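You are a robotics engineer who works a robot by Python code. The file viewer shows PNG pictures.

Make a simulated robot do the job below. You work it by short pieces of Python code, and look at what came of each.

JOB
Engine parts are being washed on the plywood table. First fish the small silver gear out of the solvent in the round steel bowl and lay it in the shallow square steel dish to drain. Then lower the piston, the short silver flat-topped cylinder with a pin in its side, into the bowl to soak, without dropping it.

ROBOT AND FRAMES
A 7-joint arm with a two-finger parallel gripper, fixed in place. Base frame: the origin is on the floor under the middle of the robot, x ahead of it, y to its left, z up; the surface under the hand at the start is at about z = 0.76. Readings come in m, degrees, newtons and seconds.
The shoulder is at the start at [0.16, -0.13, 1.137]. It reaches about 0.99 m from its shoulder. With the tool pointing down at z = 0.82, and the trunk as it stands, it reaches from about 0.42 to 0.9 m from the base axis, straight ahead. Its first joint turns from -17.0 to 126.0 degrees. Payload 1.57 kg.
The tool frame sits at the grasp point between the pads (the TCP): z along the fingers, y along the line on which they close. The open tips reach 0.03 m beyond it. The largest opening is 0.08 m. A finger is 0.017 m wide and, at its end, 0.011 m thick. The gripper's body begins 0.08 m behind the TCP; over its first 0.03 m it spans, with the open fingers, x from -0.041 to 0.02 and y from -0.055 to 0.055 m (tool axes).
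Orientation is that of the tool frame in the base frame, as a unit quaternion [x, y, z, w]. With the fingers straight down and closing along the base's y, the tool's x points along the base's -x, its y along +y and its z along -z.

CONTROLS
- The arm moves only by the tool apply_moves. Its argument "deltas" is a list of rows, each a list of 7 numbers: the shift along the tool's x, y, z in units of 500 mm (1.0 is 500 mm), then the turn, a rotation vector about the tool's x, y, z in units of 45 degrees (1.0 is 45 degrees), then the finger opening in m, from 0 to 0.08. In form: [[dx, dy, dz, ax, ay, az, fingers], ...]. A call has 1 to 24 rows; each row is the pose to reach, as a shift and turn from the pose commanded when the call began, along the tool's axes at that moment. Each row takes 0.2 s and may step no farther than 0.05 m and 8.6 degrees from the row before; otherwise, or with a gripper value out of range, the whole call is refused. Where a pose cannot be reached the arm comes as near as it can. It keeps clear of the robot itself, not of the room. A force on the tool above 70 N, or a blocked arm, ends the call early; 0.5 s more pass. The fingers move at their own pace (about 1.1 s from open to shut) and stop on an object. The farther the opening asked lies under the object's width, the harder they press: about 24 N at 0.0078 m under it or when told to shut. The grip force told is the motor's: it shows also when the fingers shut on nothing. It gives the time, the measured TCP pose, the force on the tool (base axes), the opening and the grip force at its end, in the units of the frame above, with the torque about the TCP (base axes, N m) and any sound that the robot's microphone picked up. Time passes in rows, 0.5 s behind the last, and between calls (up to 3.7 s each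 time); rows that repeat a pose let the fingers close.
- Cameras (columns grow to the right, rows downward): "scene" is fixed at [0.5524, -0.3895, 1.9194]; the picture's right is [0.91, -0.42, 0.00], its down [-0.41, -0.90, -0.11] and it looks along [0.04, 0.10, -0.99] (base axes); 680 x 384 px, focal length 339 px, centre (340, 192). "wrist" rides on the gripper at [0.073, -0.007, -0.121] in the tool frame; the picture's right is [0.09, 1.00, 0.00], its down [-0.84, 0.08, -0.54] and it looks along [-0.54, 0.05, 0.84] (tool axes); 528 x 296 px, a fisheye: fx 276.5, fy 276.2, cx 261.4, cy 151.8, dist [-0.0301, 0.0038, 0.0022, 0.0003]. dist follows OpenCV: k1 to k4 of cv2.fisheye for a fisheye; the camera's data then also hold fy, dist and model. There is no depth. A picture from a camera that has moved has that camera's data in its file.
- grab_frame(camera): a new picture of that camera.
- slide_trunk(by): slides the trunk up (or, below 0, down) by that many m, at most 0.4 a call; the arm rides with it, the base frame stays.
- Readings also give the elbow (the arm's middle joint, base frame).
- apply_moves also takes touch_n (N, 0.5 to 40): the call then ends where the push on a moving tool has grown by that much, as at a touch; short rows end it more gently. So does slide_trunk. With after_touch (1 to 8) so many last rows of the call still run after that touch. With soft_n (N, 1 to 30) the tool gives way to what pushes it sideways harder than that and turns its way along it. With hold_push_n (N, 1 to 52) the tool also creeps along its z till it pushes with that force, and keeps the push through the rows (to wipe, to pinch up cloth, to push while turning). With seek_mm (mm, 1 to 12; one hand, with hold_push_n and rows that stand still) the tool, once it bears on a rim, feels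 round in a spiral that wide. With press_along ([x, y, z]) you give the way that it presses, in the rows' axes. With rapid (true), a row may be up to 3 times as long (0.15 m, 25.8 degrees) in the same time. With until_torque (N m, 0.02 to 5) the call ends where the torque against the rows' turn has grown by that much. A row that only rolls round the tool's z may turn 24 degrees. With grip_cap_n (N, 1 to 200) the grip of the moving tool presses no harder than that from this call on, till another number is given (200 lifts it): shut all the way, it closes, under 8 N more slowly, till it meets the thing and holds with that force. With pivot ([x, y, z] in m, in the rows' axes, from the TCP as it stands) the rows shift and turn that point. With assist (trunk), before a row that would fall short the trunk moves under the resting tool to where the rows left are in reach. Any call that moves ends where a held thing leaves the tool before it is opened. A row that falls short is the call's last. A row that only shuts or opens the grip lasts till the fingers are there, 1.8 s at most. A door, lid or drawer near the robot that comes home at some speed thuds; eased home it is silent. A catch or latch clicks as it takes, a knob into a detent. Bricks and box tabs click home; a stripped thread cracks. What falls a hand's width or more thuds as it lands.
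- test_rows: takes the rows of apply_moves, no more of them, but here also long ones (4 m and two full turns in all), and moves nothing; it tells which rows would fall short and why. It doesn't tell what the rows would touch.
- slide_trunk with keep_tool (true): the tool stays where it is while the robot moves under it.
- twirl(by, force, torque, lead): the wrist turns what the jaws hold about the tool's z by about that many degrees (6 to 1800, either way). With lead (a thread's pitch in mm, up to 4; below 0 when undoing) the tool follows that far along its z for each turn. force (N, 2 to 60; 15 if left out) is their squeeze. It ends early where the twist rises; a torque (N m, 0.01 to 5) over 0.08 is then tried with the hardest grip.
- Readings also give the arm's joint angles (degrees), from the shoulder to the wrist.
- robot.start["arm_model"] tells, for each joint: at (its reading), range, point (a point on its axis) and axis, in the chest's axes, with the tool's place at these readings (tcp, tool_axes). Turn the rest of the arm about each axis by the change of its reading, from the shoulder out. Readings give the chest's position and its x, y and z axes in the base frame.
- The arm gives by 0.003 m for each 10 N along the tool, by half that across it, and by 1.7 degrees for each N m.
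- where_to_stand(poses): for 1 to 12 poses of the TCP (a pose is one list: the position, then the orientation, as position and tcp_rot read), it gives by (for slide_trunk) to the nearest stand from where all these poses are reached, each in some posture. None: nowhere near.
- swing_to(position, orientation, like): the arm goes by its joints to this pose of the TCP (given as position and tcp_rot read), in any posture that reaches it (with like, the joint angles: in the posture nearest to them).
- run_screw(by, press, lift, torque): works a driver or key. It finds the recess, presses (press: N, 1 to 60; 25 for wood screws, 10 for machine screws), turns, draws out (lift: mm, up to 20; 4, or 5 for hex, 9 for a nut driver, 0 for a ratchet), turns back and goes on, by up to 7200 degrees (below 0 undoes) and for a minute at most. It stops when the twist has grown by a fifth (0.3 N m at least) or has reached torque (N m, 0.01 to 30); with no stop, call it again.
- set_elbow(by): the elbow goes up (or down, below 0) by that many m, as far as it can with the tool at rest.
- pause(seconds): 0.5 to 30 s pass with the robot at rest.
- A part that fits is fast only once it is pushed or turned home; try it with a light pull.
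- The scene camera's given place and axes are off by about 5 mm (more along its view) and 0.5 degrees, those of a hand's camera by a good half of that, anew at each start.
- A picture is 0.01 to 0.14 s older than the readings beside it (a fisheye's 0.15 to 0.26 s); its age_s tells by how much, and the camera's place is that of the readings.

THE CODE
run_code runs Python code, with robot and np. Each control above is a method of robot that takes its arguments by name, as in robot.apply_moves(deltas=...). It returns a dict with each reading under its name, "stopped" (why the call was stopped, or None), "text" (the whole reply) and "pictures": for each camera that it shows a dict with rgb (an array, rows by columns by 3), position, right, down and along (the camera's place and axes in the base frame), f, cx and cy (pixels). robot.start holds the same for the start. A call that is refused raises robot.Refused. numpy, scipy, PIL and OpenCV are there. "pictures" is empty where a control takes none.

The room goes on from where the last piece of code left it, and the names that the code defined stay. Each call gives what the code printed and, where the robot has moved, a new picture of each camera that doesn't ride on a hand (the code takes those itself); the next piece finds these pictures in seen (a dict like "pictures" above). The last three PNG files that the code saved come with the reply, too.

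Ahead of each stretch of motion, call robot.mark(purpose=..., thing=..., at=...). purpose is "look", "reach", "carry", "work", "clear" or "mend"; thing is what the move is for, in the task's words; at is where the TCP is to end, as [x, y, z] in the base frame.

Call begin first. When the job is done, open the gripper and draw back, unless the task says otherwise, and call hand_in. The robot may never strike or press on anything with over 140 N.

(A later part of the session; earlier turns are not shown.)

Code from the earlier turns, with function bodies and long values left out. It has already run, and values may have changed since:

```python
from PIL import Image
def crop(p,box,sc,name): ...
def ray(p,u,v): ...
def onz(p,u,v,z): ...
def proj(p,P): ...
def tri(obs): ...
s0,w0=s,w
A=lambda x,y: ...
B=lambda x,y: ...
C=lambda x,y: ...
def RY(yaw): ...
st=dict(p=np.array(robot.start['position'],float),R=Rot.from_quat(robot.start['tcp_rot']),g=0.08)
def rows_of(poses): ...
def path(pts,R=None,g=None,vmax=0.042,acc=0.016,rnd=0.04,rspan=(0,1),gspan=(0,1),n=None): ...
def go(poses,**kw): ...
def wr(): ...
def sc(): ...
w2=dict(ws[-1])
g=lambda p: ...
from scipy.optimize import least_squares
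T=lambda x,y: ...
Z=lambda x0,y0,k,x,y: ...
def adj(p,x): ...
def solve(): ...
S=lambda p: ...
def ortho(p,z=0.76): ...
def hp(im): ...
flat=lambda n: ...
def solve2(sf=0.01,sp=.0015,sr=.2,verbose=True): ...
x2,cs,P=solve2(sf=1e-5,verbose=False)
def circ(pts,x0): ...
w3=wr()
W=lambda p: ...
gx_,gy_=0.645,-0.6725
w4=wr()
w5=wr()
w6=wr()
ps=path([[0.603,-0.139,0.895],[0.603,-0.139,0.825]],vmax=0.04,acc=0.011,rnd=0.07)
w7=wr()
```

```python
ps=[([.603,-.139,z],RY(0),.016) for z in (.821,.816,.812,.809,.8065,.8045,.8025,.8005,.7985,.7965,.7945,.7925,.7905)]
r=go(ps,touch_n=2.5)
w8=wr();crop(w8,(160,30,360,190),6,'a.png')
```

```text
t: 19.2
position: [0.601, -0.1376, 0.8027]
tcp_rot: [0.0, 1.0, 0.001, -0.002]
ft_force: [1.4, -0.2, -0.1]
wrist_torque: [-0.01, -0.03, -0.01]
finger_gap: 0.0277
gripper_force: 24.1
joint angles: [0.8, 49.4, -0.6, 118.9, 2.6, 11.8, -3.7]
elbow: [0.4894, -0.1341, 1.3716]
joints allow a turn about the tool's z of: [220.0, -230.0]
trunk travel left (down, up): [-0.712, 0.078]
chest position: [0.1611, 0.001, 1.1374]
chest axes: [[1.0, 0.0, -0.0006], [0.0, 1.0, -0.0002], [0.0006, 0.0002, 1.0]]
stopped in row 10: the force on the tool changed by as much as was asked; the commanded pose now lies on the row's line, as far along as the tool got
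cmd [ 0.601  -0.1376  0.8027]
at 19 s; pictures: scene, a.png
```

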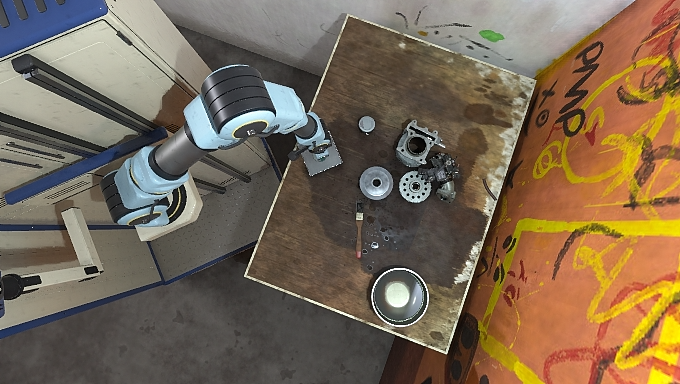

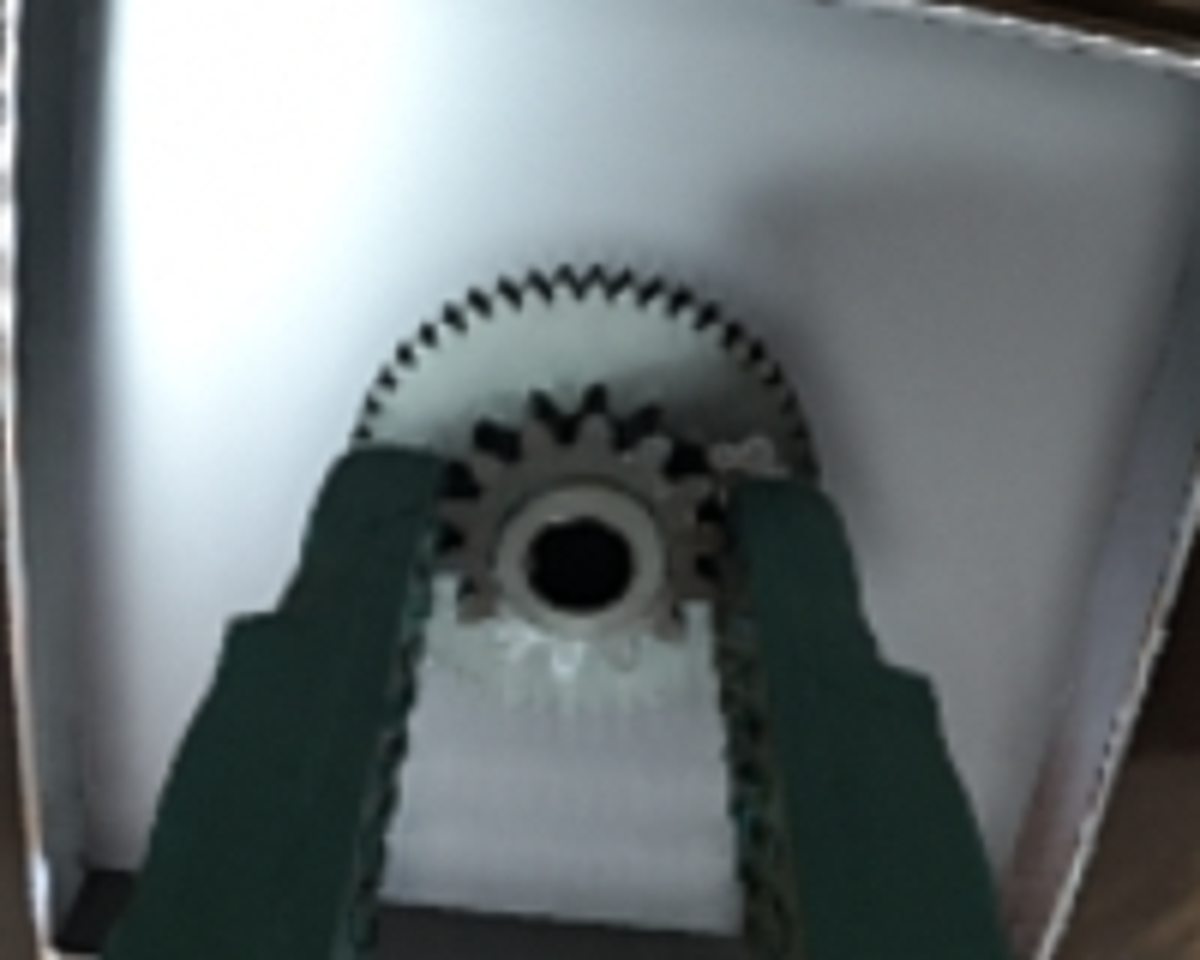

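```python
st.update(p=np.array([.603,-.139,0.8017]),R=RY(0))
robot.mark(purpose='clear',thing='small silver gear',at=[.603,-.139,0.84])
r=go([([.603,-.139,z],RY(0),g) for z,g in ((.8017,.045),(.806,.05),(.82,.06),(.84,.07))])
w9=wr()
robot.mark(purpose='reach',thing='piston',at=[0.79,-0.117,0.797])
ps=path([[.612,-.138,0.885],[0.79,-0.117,0.885],[0.79,-0.117,0.862]],R=RY(70),g=.08,vmax=0.035,acc=0.012,rnd=0.05);print(len(ps))
print(robot.test_rows(deltas=rows_of(ps))['text'])
r=go(ps)
w10=wr();crop(w9,(0,0,528,296),2,'a.png');crop(w10,(0,0,528,296),3,'b.png');crop(g(w10),(190,30,330,160),8,'c.png')
```

```text
t: 21.3
position: [0.6009, -0.1404, 0.8391]
tcp_rot: [0.0, 1.0, 0.001, -0.003]
ft_force: [0.1, -0.7, 0.4]
wrist_torque: [-0.01, -0.01, 0.02]
finger_gap: 0.0704
gripper_force: 0.0
joint angles: [0.7, 44.2, -0.8, 120.3, 2.4, 15.7, -3.6]
elbow: [0.4709, -0.1337, 1.397]
joints allow a turn about the tool's z of: [210.0, -230.0]
trunk travel left (down, up): [-0.712, 0.078]
chest position: [0.1611, 0.001, 1.1374]
chest axes: [[1.0, 0.0, -0.0006], [0.0, 1.0, -0.0001], [0.0006, 0.0001, 1.0]]
cmd [ 0.603 -0.139  0.84 ]
9
every row is in reach
t: 23.6
position: [0.7887, -0.1148, 0.8599]
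tcp_rot: [-0.573, 0.82, -0.001, -0.001]
ft_force: [0.7, 0.6, -0.3]
wrist_torque: [0.02, 0.0, -0.03]
finger_gap: 0.0799
gripper_force: 0.0
joint angles: [8.7, 58.1, 16.6, 80.8, -20.7, 44.1, -54.6]
elbow: [0.5191, -0.173, 1.3193]
joints allow a turn about the tool's z of: [260.0, -140.0]
trunk travel left (down, up): [-0.712, 0.078]
chest position: [0.1611, 0.001, 1.1375]
chest axes: [[1.0, 0.0, -0.0007], [0.0, 1.0, -0.0002], [0.0007, 0.0002, 1.0]]
cmd [ 0.79  -0.117  0.862]
at 24 s; pictures: scene, a.png, b.png, c.png
```

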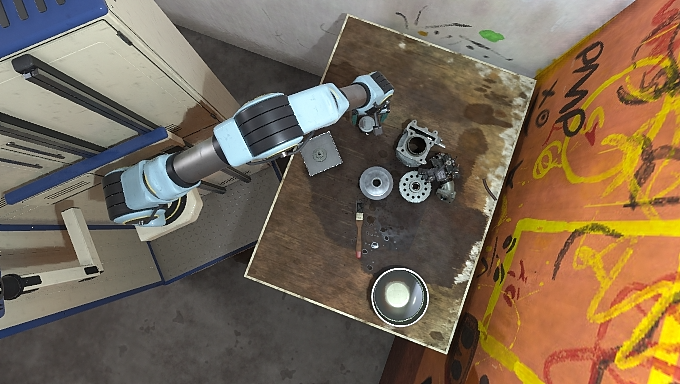

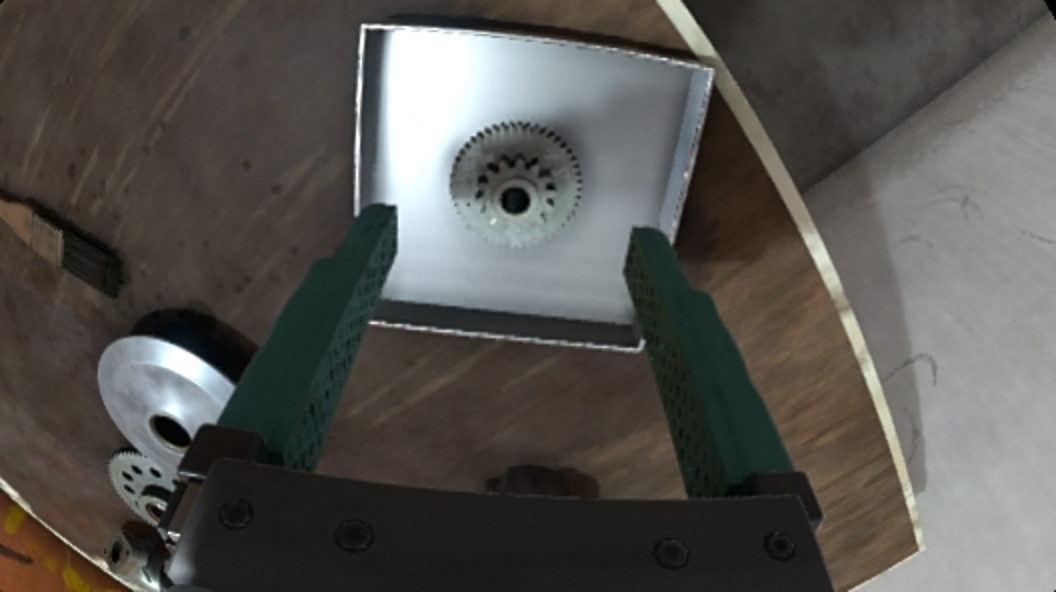

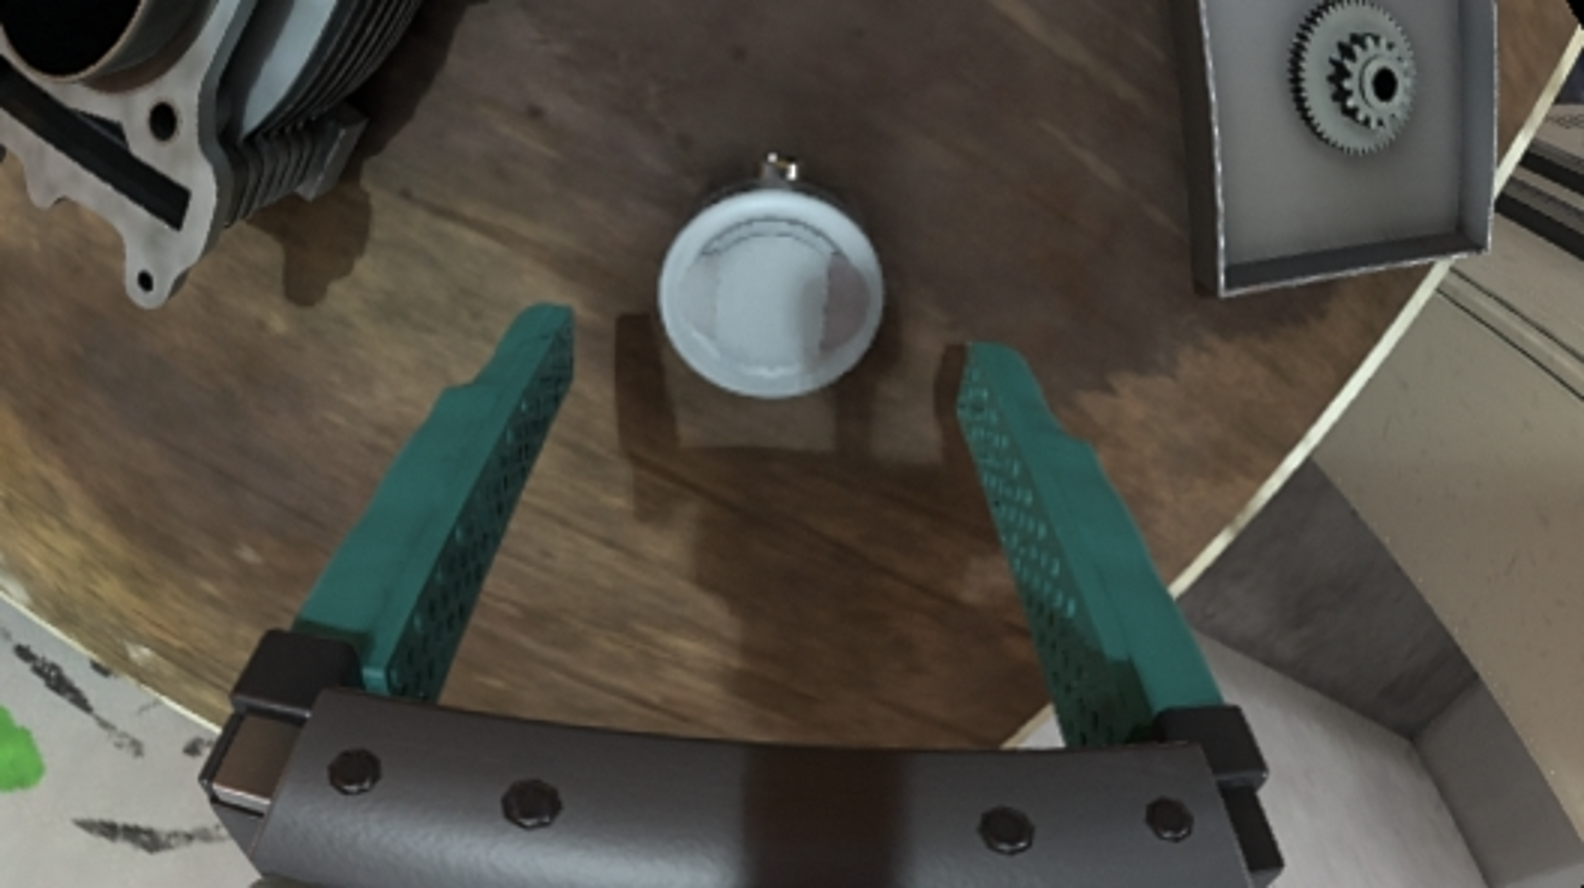

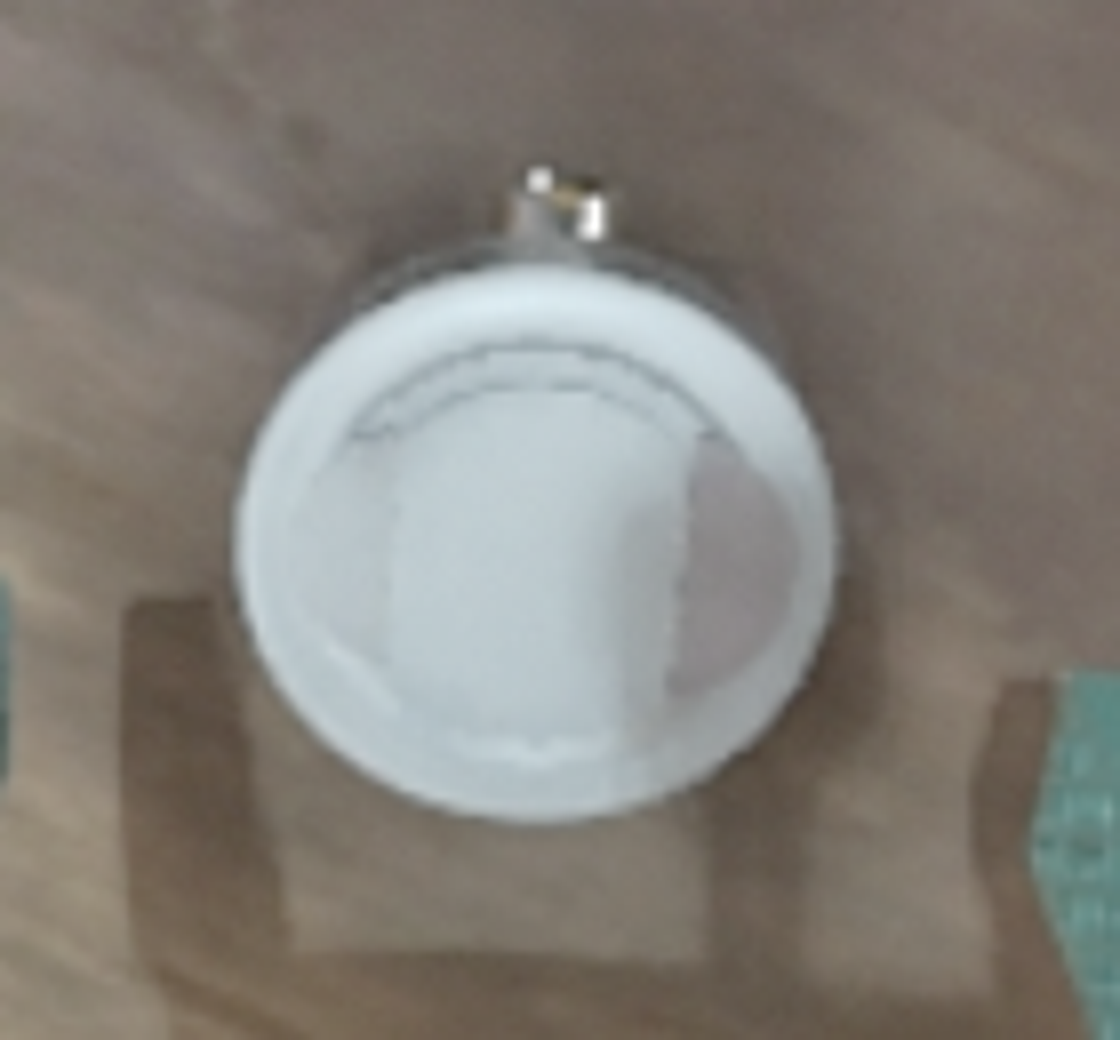

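```python
p=W(w10)
zt=p['position'][2]-0.149
q=np.array([onz(p,*Z(150,85,7,*uv),zt) for uv in [(284,122),(1218,205),(290,275),(1183,345)]]);print(q,q.mean(0))
e=[Z(190,30,8,*uv) for uv in [(234,540),(838,555),(540,263),(535,823),(325,340),(750,350),(320,740),(750,740)]]
for z in (.79,.794,.798):
    Q=np.array([onz(p,*uv,z)[:2] for uv in e])
    o=least_squares(lambda x:np.linalg.norm(Q-x[:2],axis=1)-x[2],[.79,-.117,.028]);print(z,o.x,o.x[:2]-q.mean(0)[:2])
print(onz(p,*Z(190,30,8,562,180),.775))
```

```text
[[ 0.824  -0.1392  0.8351]
 [ 0.7489 -0.1116  0.8351]
 [ 0.8288 -0.1254  0.8351]
 [ 0.754  -0.0987  0.8351]] [ 0.7889 -0.1187  0.8351]
0.79 [ 0.791  -0.1133  0.0286] [0.002  0.0054]
0.794 [ 0.7905 -0.1148  0.028 ] [0.0016 0.0039]
0.798 [ 0.79   -0.1163  0.0274] [0.0011 0.0024]
[ 0.7801 -0.1449  0.775 ]
at 24 s; pictures: none, as the robot has not moved
```

```python
px,py=0.791,-0.114
robot.mark(purpose='reach',thing='piston',at=[px,py,0.802])
ps=path([[px,py,.84],[px,py,.802]],vmax=0.016,acc=0.006,g=.074)
ps.append((ps[-1][0],ps[-1][1],0.043))
r=go(ps)
w11=wr();crop(w11,(0,0,528,296),3,'a.png')
```

```text
t: 25.9
position: [0.7886, -0.1153, 0.8001]
tcp_rot: [-0.573, 0.82, -0.001, -0.002]
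ft_force: [-0.9, -0.5, 0.5]
wrist_torque: [-0.01, -0.02, -0.01]
finger_gap: 0.0536
gripper_force: 24.2
joint angles: [7.7, 64.3, 15.2, 78.7, -21.9, 40.1, -53.9]
elbow: [0.5353, -0.1722, 1.2784]
joints allow a turn about the tool's z of: [260.0, -140.0]
trunk travel left (down, up): [-0.712, 0.078]
chest position: [0.1612, 0.0009, 1.1374]
chest axes: [[1.0, 0.0, -0.0007], [0.0, 1.0, -0.0001], [0.0007, 0.0001, 1.0]]
cmd [ 0.791 -0.114  0.802]
at 26 s; pictures: scene, a.png
```

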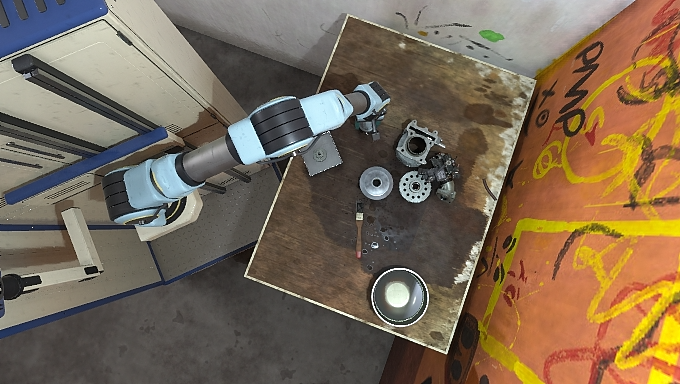

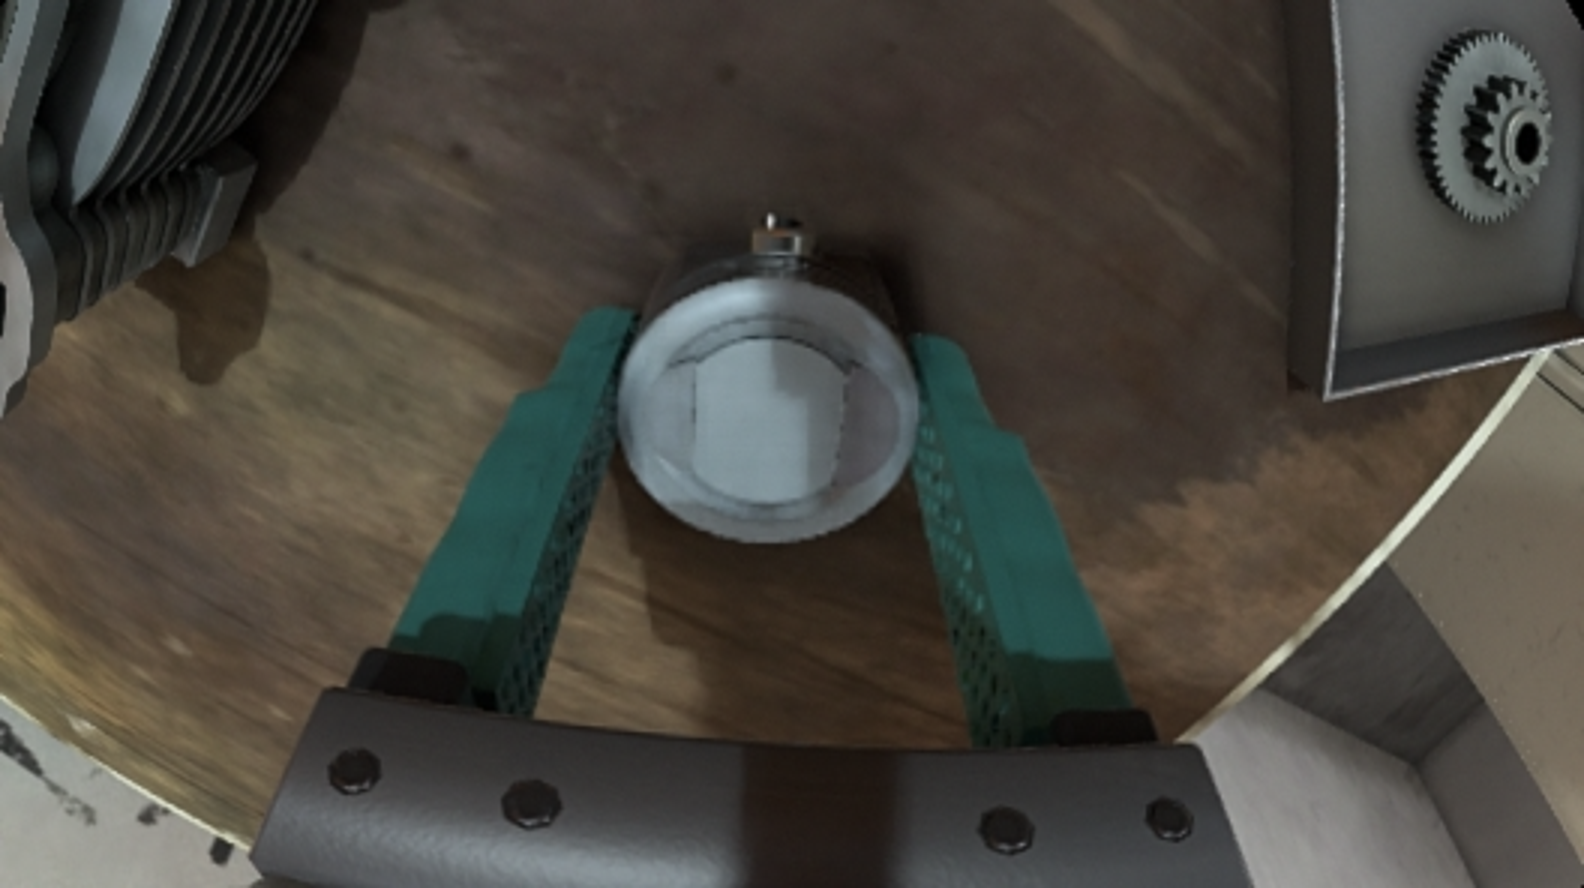

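```python
bx,by=0.643,-0.674
robot.mark(purpose='carry',thing='piston',at=[bx,by,0.802])
ps=path([[px,py,.915],[bx,by,.915],[bx,by,.862]],vmax=0.04,acc=0.009,rnd=0.05);print(len(ps))
t=robot.test_rows(deltas=rows_of(ps))['text'];print(t)
if 'every row' in t:
    r=go(ps)
    w12=wr();crop(w12,(0,0,528,296),3,'a.png')
```

```text
22
every row is in reach
t: 31.3
position: [0.6425, -0.6757, 0.862]
tcp_rot: [-0.573, 0.82, -0.001, -0.002]
ft_force: [-0.4, -0.1, -1.0]
wrist_torque: [-0.02, 0.01, 0.01]
finger_gap: 0.0536
gripper_force: 24.5
joint angles: [55.7, 73.0, 19.7, 46.8, -21.6, 62.8, -109.5]
elbow: [0.3952, -0.4498, 1.2187]
joints allow a turn about the tool's z of: [310.0, -70.0]
trunk travel left (down, up): [-0.712, 0.078]
chest position: [0.161, 0.0001, 1.1374]
chest axes: [[1.0, 0.0, -0.0006], [0.0, 1.0, 0.0006], [0.0006, -0.0006, 1.0]]
cmd [ 0.643 -0.674  0.862]
at 31 s; pictures: scene, a.png
```

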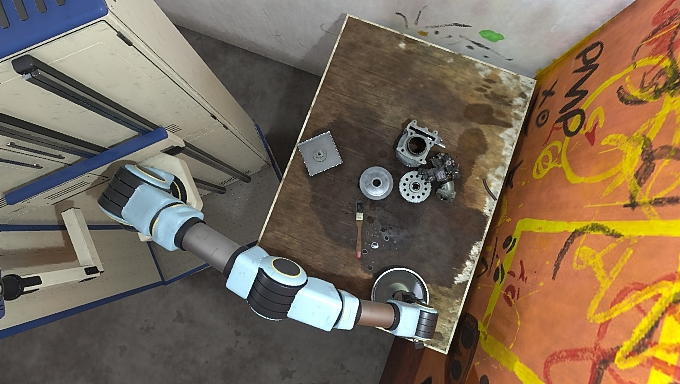

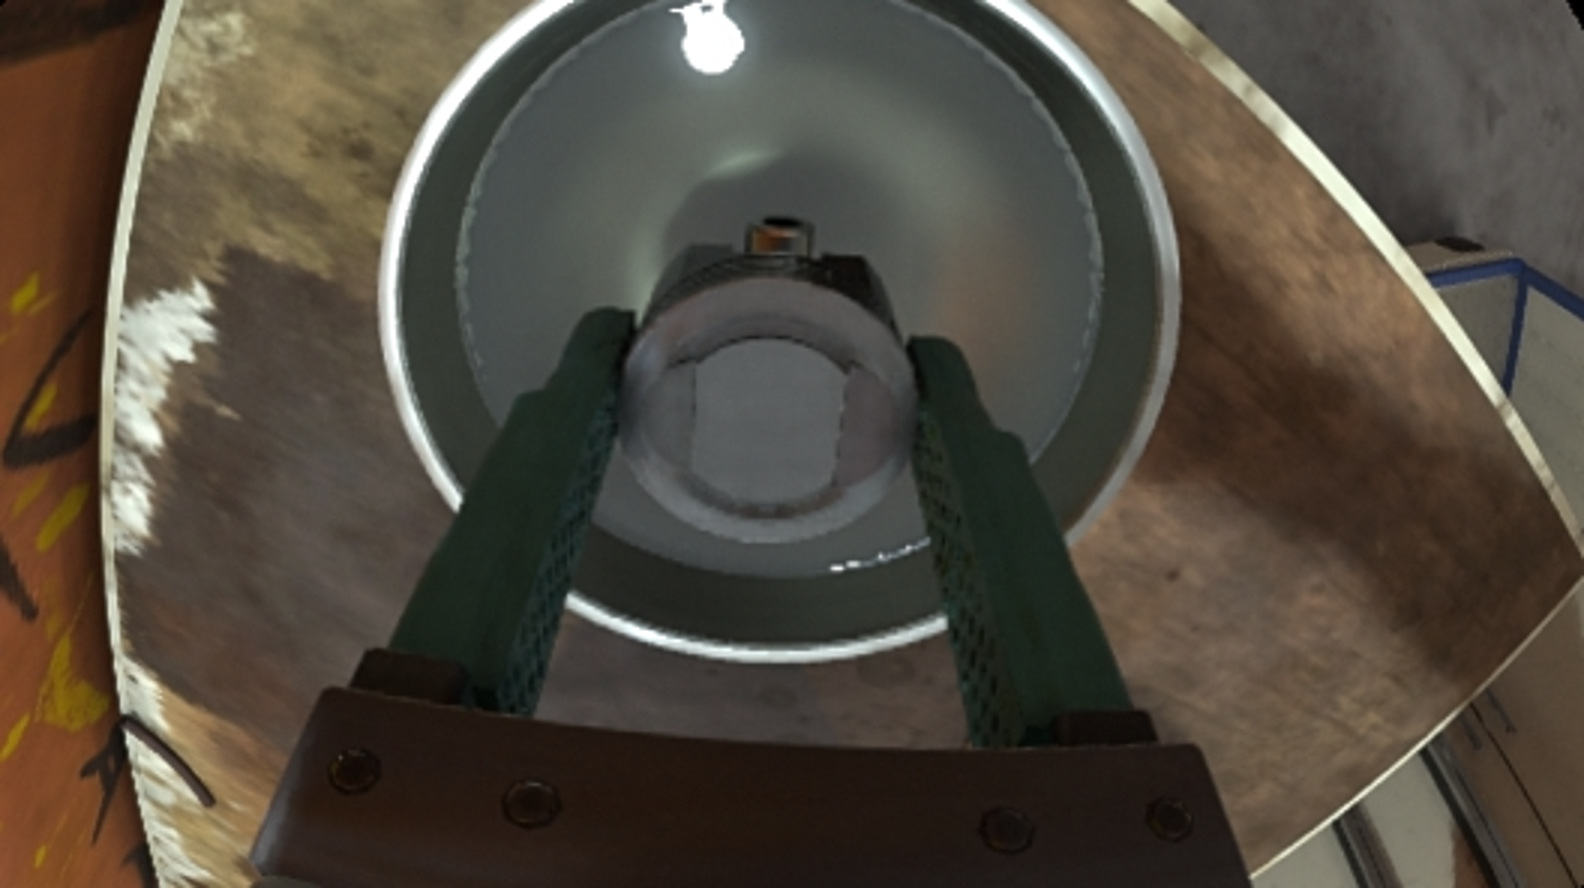

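```python
p=W(w12)
zt=p['position'][2]-0.149
q=np.array([onz(p,*Z(150,85,7,*uv),zt) for uv in [(284,122),(1218,205),(290,275),(1183,345)]]).mean(0);print(q)
e=[T(*uv) for uv in [(390,300),(1170,300),(780,654),(575,603),(940,626),(452,492),(545,8),(1015,12),(430,150),(1128,145)]]
for z in (.818,.822,.826):
    Q=np.array([onz(p,*uv,z)[:2] for uv in e])
    o=least_squares(lambda x:np.linalg.norm(Q-x[:2],axis=1)-x[2],[.64,-.67,.09],loss='soft_l1',f_scale=.001);print(z,o.x,o.x[:2]-q[:2],o.fun.round(4))
```

```text
[ 0.6421 -0.6778  0.8361]
0.818 [ 0.643  -0.6667  0.0926] [0.001  0.0111] [ 0.0002  0.0002 -0.0007  0.0001  0.0007 -0.      0.0009  0.0001 -0.0009
 -0.0007]
0.822 [ 0.6425 -0.6686  0.0904] [0.0005 0.0092] [ 0.0001  0.0002 -0.0007  0.0001  0.0006  0.      0.0008  0.0001 -0.0008
 -0.0007]
0.826 [ 0.642  -0.6705  0.0882] [-0.      0.0073] [ 0.0001  0.0002 -0.0006  0.0001  0.0006  0.      0.0008  0.0001 -0.0008
 -0.0007]
at 31 s; pictures: none, as the robot has not moved
```

```python
from scipy.ndimage import map_coordinates
def rimfit(p,z,c0=(.641,-.673)):
    gr=p['rgb'].astype(float).min(2);Q=[]
    rs=np.arange(.078,.102,.0003)
    for a in np.radians(np.arange(0,360,4)):
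        X=np.stack([c0[0]+rs*np.cos(a),c0[1]+rs*np.sin(a),np.full(len(rs),z)],1);uv=proj(p,X)
        if uv.min()<1: continue
        v=map_coordinates(gr,[uv[:,1],uv[:,0]],order=1)
        if v.max()>165:
            wv=np.clip(v-.85*v.max(),0,None);Q.append((X[:,:2]*wv[:,None]).sum(0)/wv.sum())
    Q=np.array(Q)
    return least_squares(lambda x:np.linalg.norm(Q-x[:2],axis=1)-x[2],[*c0,.089],loss='cauchy',f_scale=.001).x,len(Q)
for nm,w_ in (('w2',w2),('w3',w3),('w4',w4),('w6',w6),('w12',w12)):
    p=W(w_);q=np.array([onz(p,*Z(150,85,7,*uv),p['position'][2]-0.149) for uv in [(284,122),(1218,205),(290,275),(1183,345)]]).mean(0)
    for z in (.822,.827):
        c,n=rimfit(p,z);print(nm,z,c,n,c[:2]-q[:2])
print(rimfit(cs['s'],.825))
```

```text
w2 0.822 [ 0.6407 -0.6793  0.0885] 58 [ 0.01   -0.0137]
w2 0.827 [ 0.6389 -0.6791  0.0866] 58 [ 0.0083 -0.0135]
w3 0.822 [ 0.6438 -0.6742  0.0898] 48 [0.009  0.0063]
w3 0.827 [ 0.6407 -0.6746  0.0863] 46 [0.0059 0.0059]
w4 0.822 [ 0.644  -0.6719  0.0913] 37 [0.0042 0.0015]
w4 0.827 [ 0.6404 -0.6722  0.0869] 35 [0.0006 0.0012]
w6 0.822 [ 0.6435 -0.6737  0.0892] 51 [0.0016 0.0005]
w6 0.827 [ 0.6416 -0.6738  0.0869] 51 [-0.0003  0.0004]
w12 0.822 [ 0.6426 -0.6688  0.0904] 43 [0.0005 0.009 ]
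w12 0.827 [ 0.6421 -0.6711  0.0876] 43 [-0.      0.0067]
(array([ 0.6389, -0.6761,  0.0882]), 90)
at 31 s; pictures: none, as the robot has not moved
```

```python
by=-0.669
robot.mark(purpose='carry',thing='piston',at=[bx,by,0.802])
ps=[([bx,-0.671,.855],RY(70),.043)]+[([bx,by,z],RY(70),.043) for z in (.846,.836,.826,.821,.816,.812,.809,.807,.805,.803,.801,.799,.797,.795,.793)]
r=go(ps,touch_n=3.0)
w13=wr();crop(w13,(0,0,528,296),3,'a.png')
```

```text
t: 35.0
position: [0.641, -0.6694, 0.8051]
tcp_rot: [-0.573, 0.82, -0.001, -0.002]
ft_force: [-0.5, -0.4, 0.4]
wrist_torque: [-0.01, 0.0, 0.02]
finger_gap: 0.054
gripper_force: 24.1
joint angles: [55.2, 77.5, 18.8, 46.8, -22.1, 58.2, -108.9]
elbow: [0.397, -0.452, 1.1875]
joints allow a turn about the tool's z of: [310.0, -70.0]
trunk travel left (down, up): [-0.712, 0.078]
chest position: [0.161, 0.0002, 1.1374]
chest axes: [[1.0, 0.0, -0.0006], [0.0, 1.0, 0.0006], [0.0006, -0.0006, 1.0]]
stopped in row 12: the force on the tool changed by as much as was asked; the commanded pose now lies on the row's line, as far along as the tool got
cmd [ 0.641  -0.6694  0.8051]
at 35 s; pictures: scene, a.png
```

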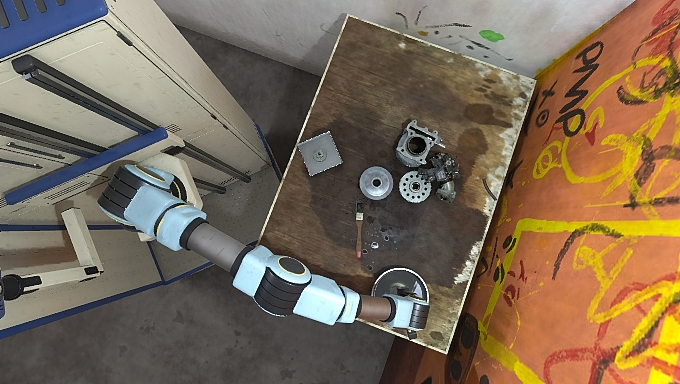

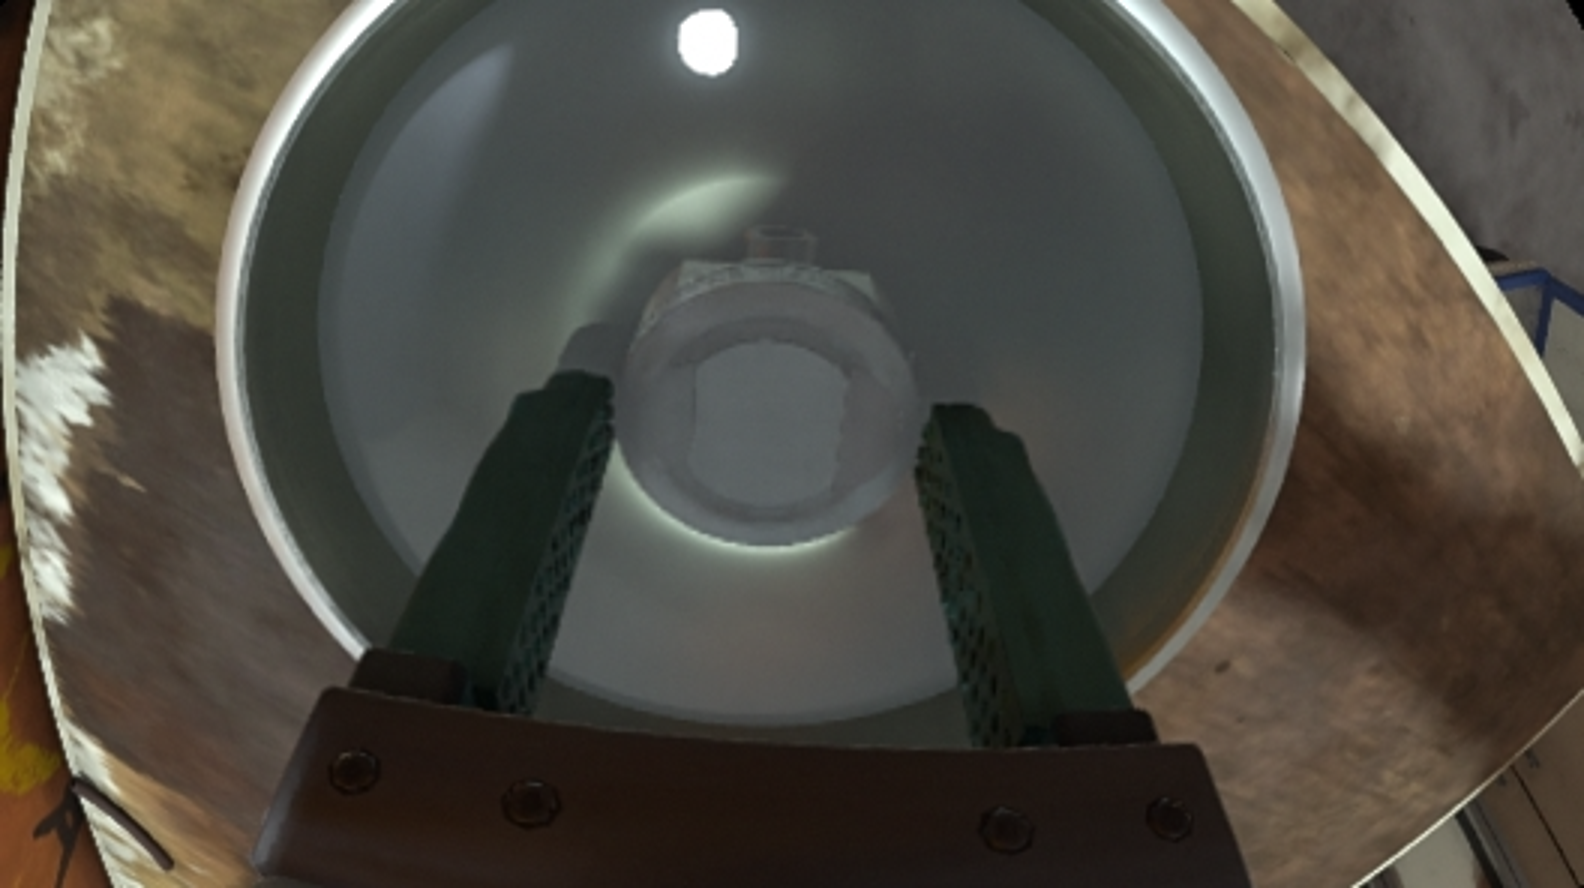

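```python
st.update(p=np.array([bx,by,0.805]),R=RY(70))
robot.mark(purpose='clear',thing='piston',at=[bx,by,0.99])
ps=[([bx,by,z],RY(70),g_) for z,g_ in ((.805,.068),(.809,.068),(.817,.068),(.828,.068),(.842,.068),(.862,.08),(.89,.08),(.925,.08),(.957,.08),(.979,.08),(.99,.08))]
r=go(ps)
w14=wr();crop(w14,(0,0,528,296),3,'a.png')
s2=sc()
a=Image.fromarray(s0['rgb']).crop((280,100,480,340)).resize((800,960),Image.BICUBIC);b=Image.fromarray(s2['rgb']).crop((280,100,480,340)).resize((800,960),Image.BICUBIC)
Image.fromarray(np.hstack([a,b])).save('b.png')
```

```text
t: 37.9
position: [0.6405, -0.667, 0.9916]
tcp_rot: [-0.573, 0.82, -0.001, -0.002]
ft_force: [-0.5, -0.6, 0.0]
wrist_torque: [0.02, 0.01, 0.02]
finger_gap: 0.0798
gripper_force: 0.0
joint angles: [56.1, 62.1, 20.7, 48.9, -19.6, 71.6, -109.7]
elbow: [0.377, -0.4343, 1.2951]
joints allow a turn about the tool's z of: [310.0, -70.0]
trunk travel left (down, up): [-0.712, 0.078]
chest position: [0.161, 0.0002, 1.1374]
chest axes: [[1.0, 0.0, -0.0005], [0.0, 1.0, 0.0006], [0.0005, -0.0006, 1.0]]
cmd [ 0.643 -0.669  0.99 ]
at 38 s; pictures: scene, a.png, b.png
```

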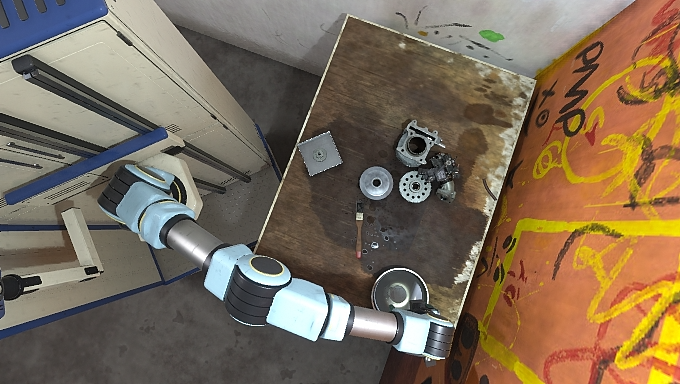

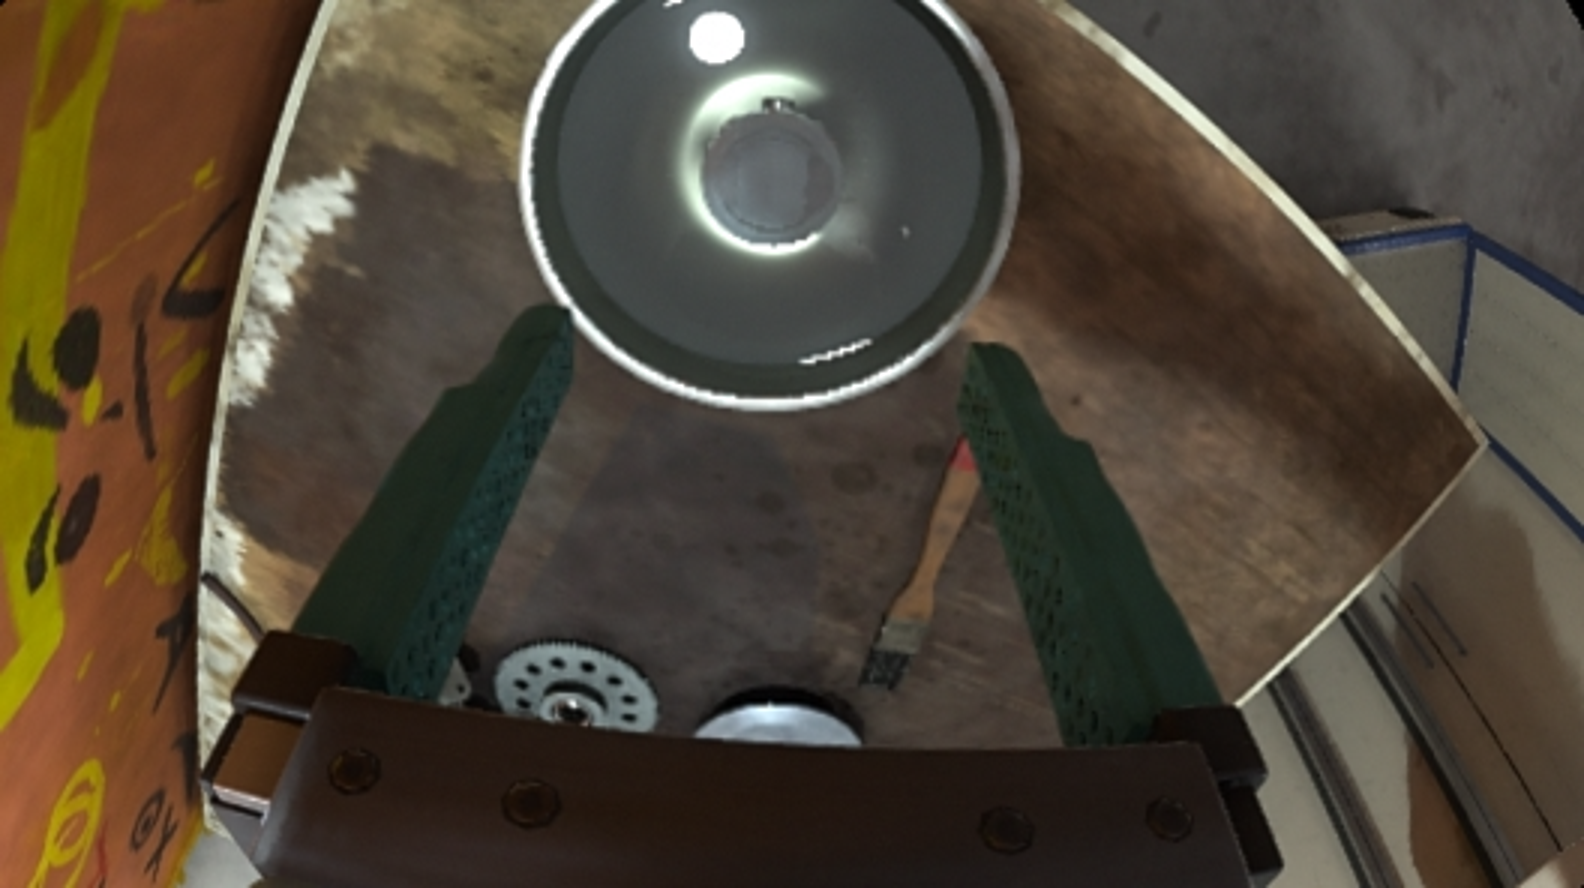

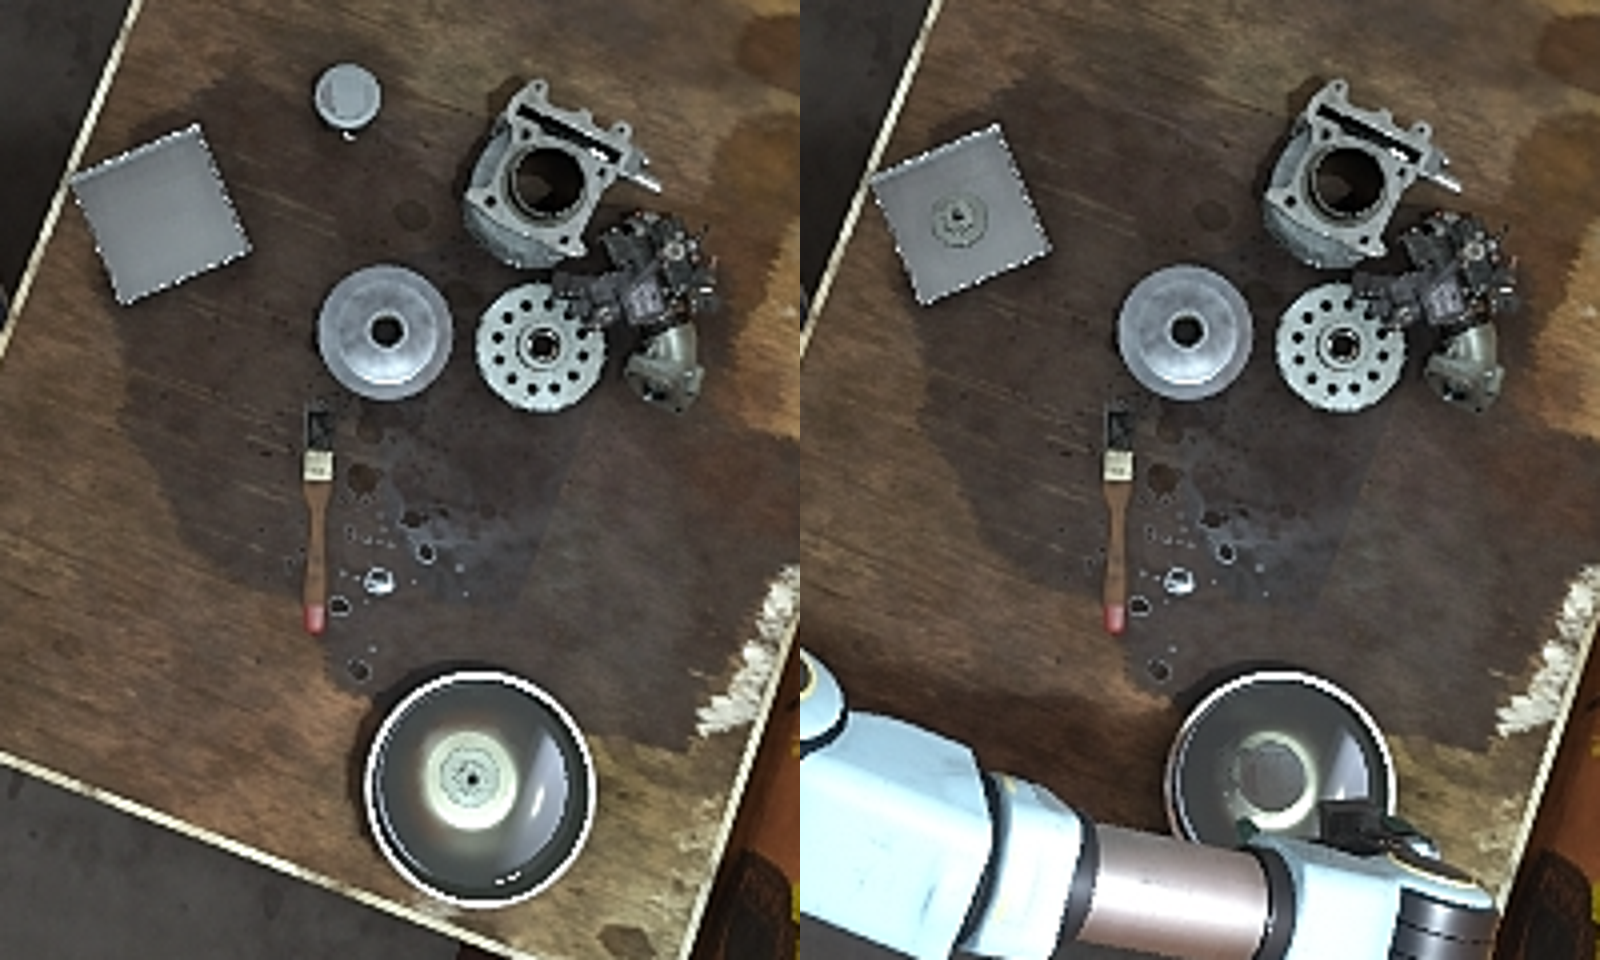

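Request:
hand_in()

```text
Handed in.
```

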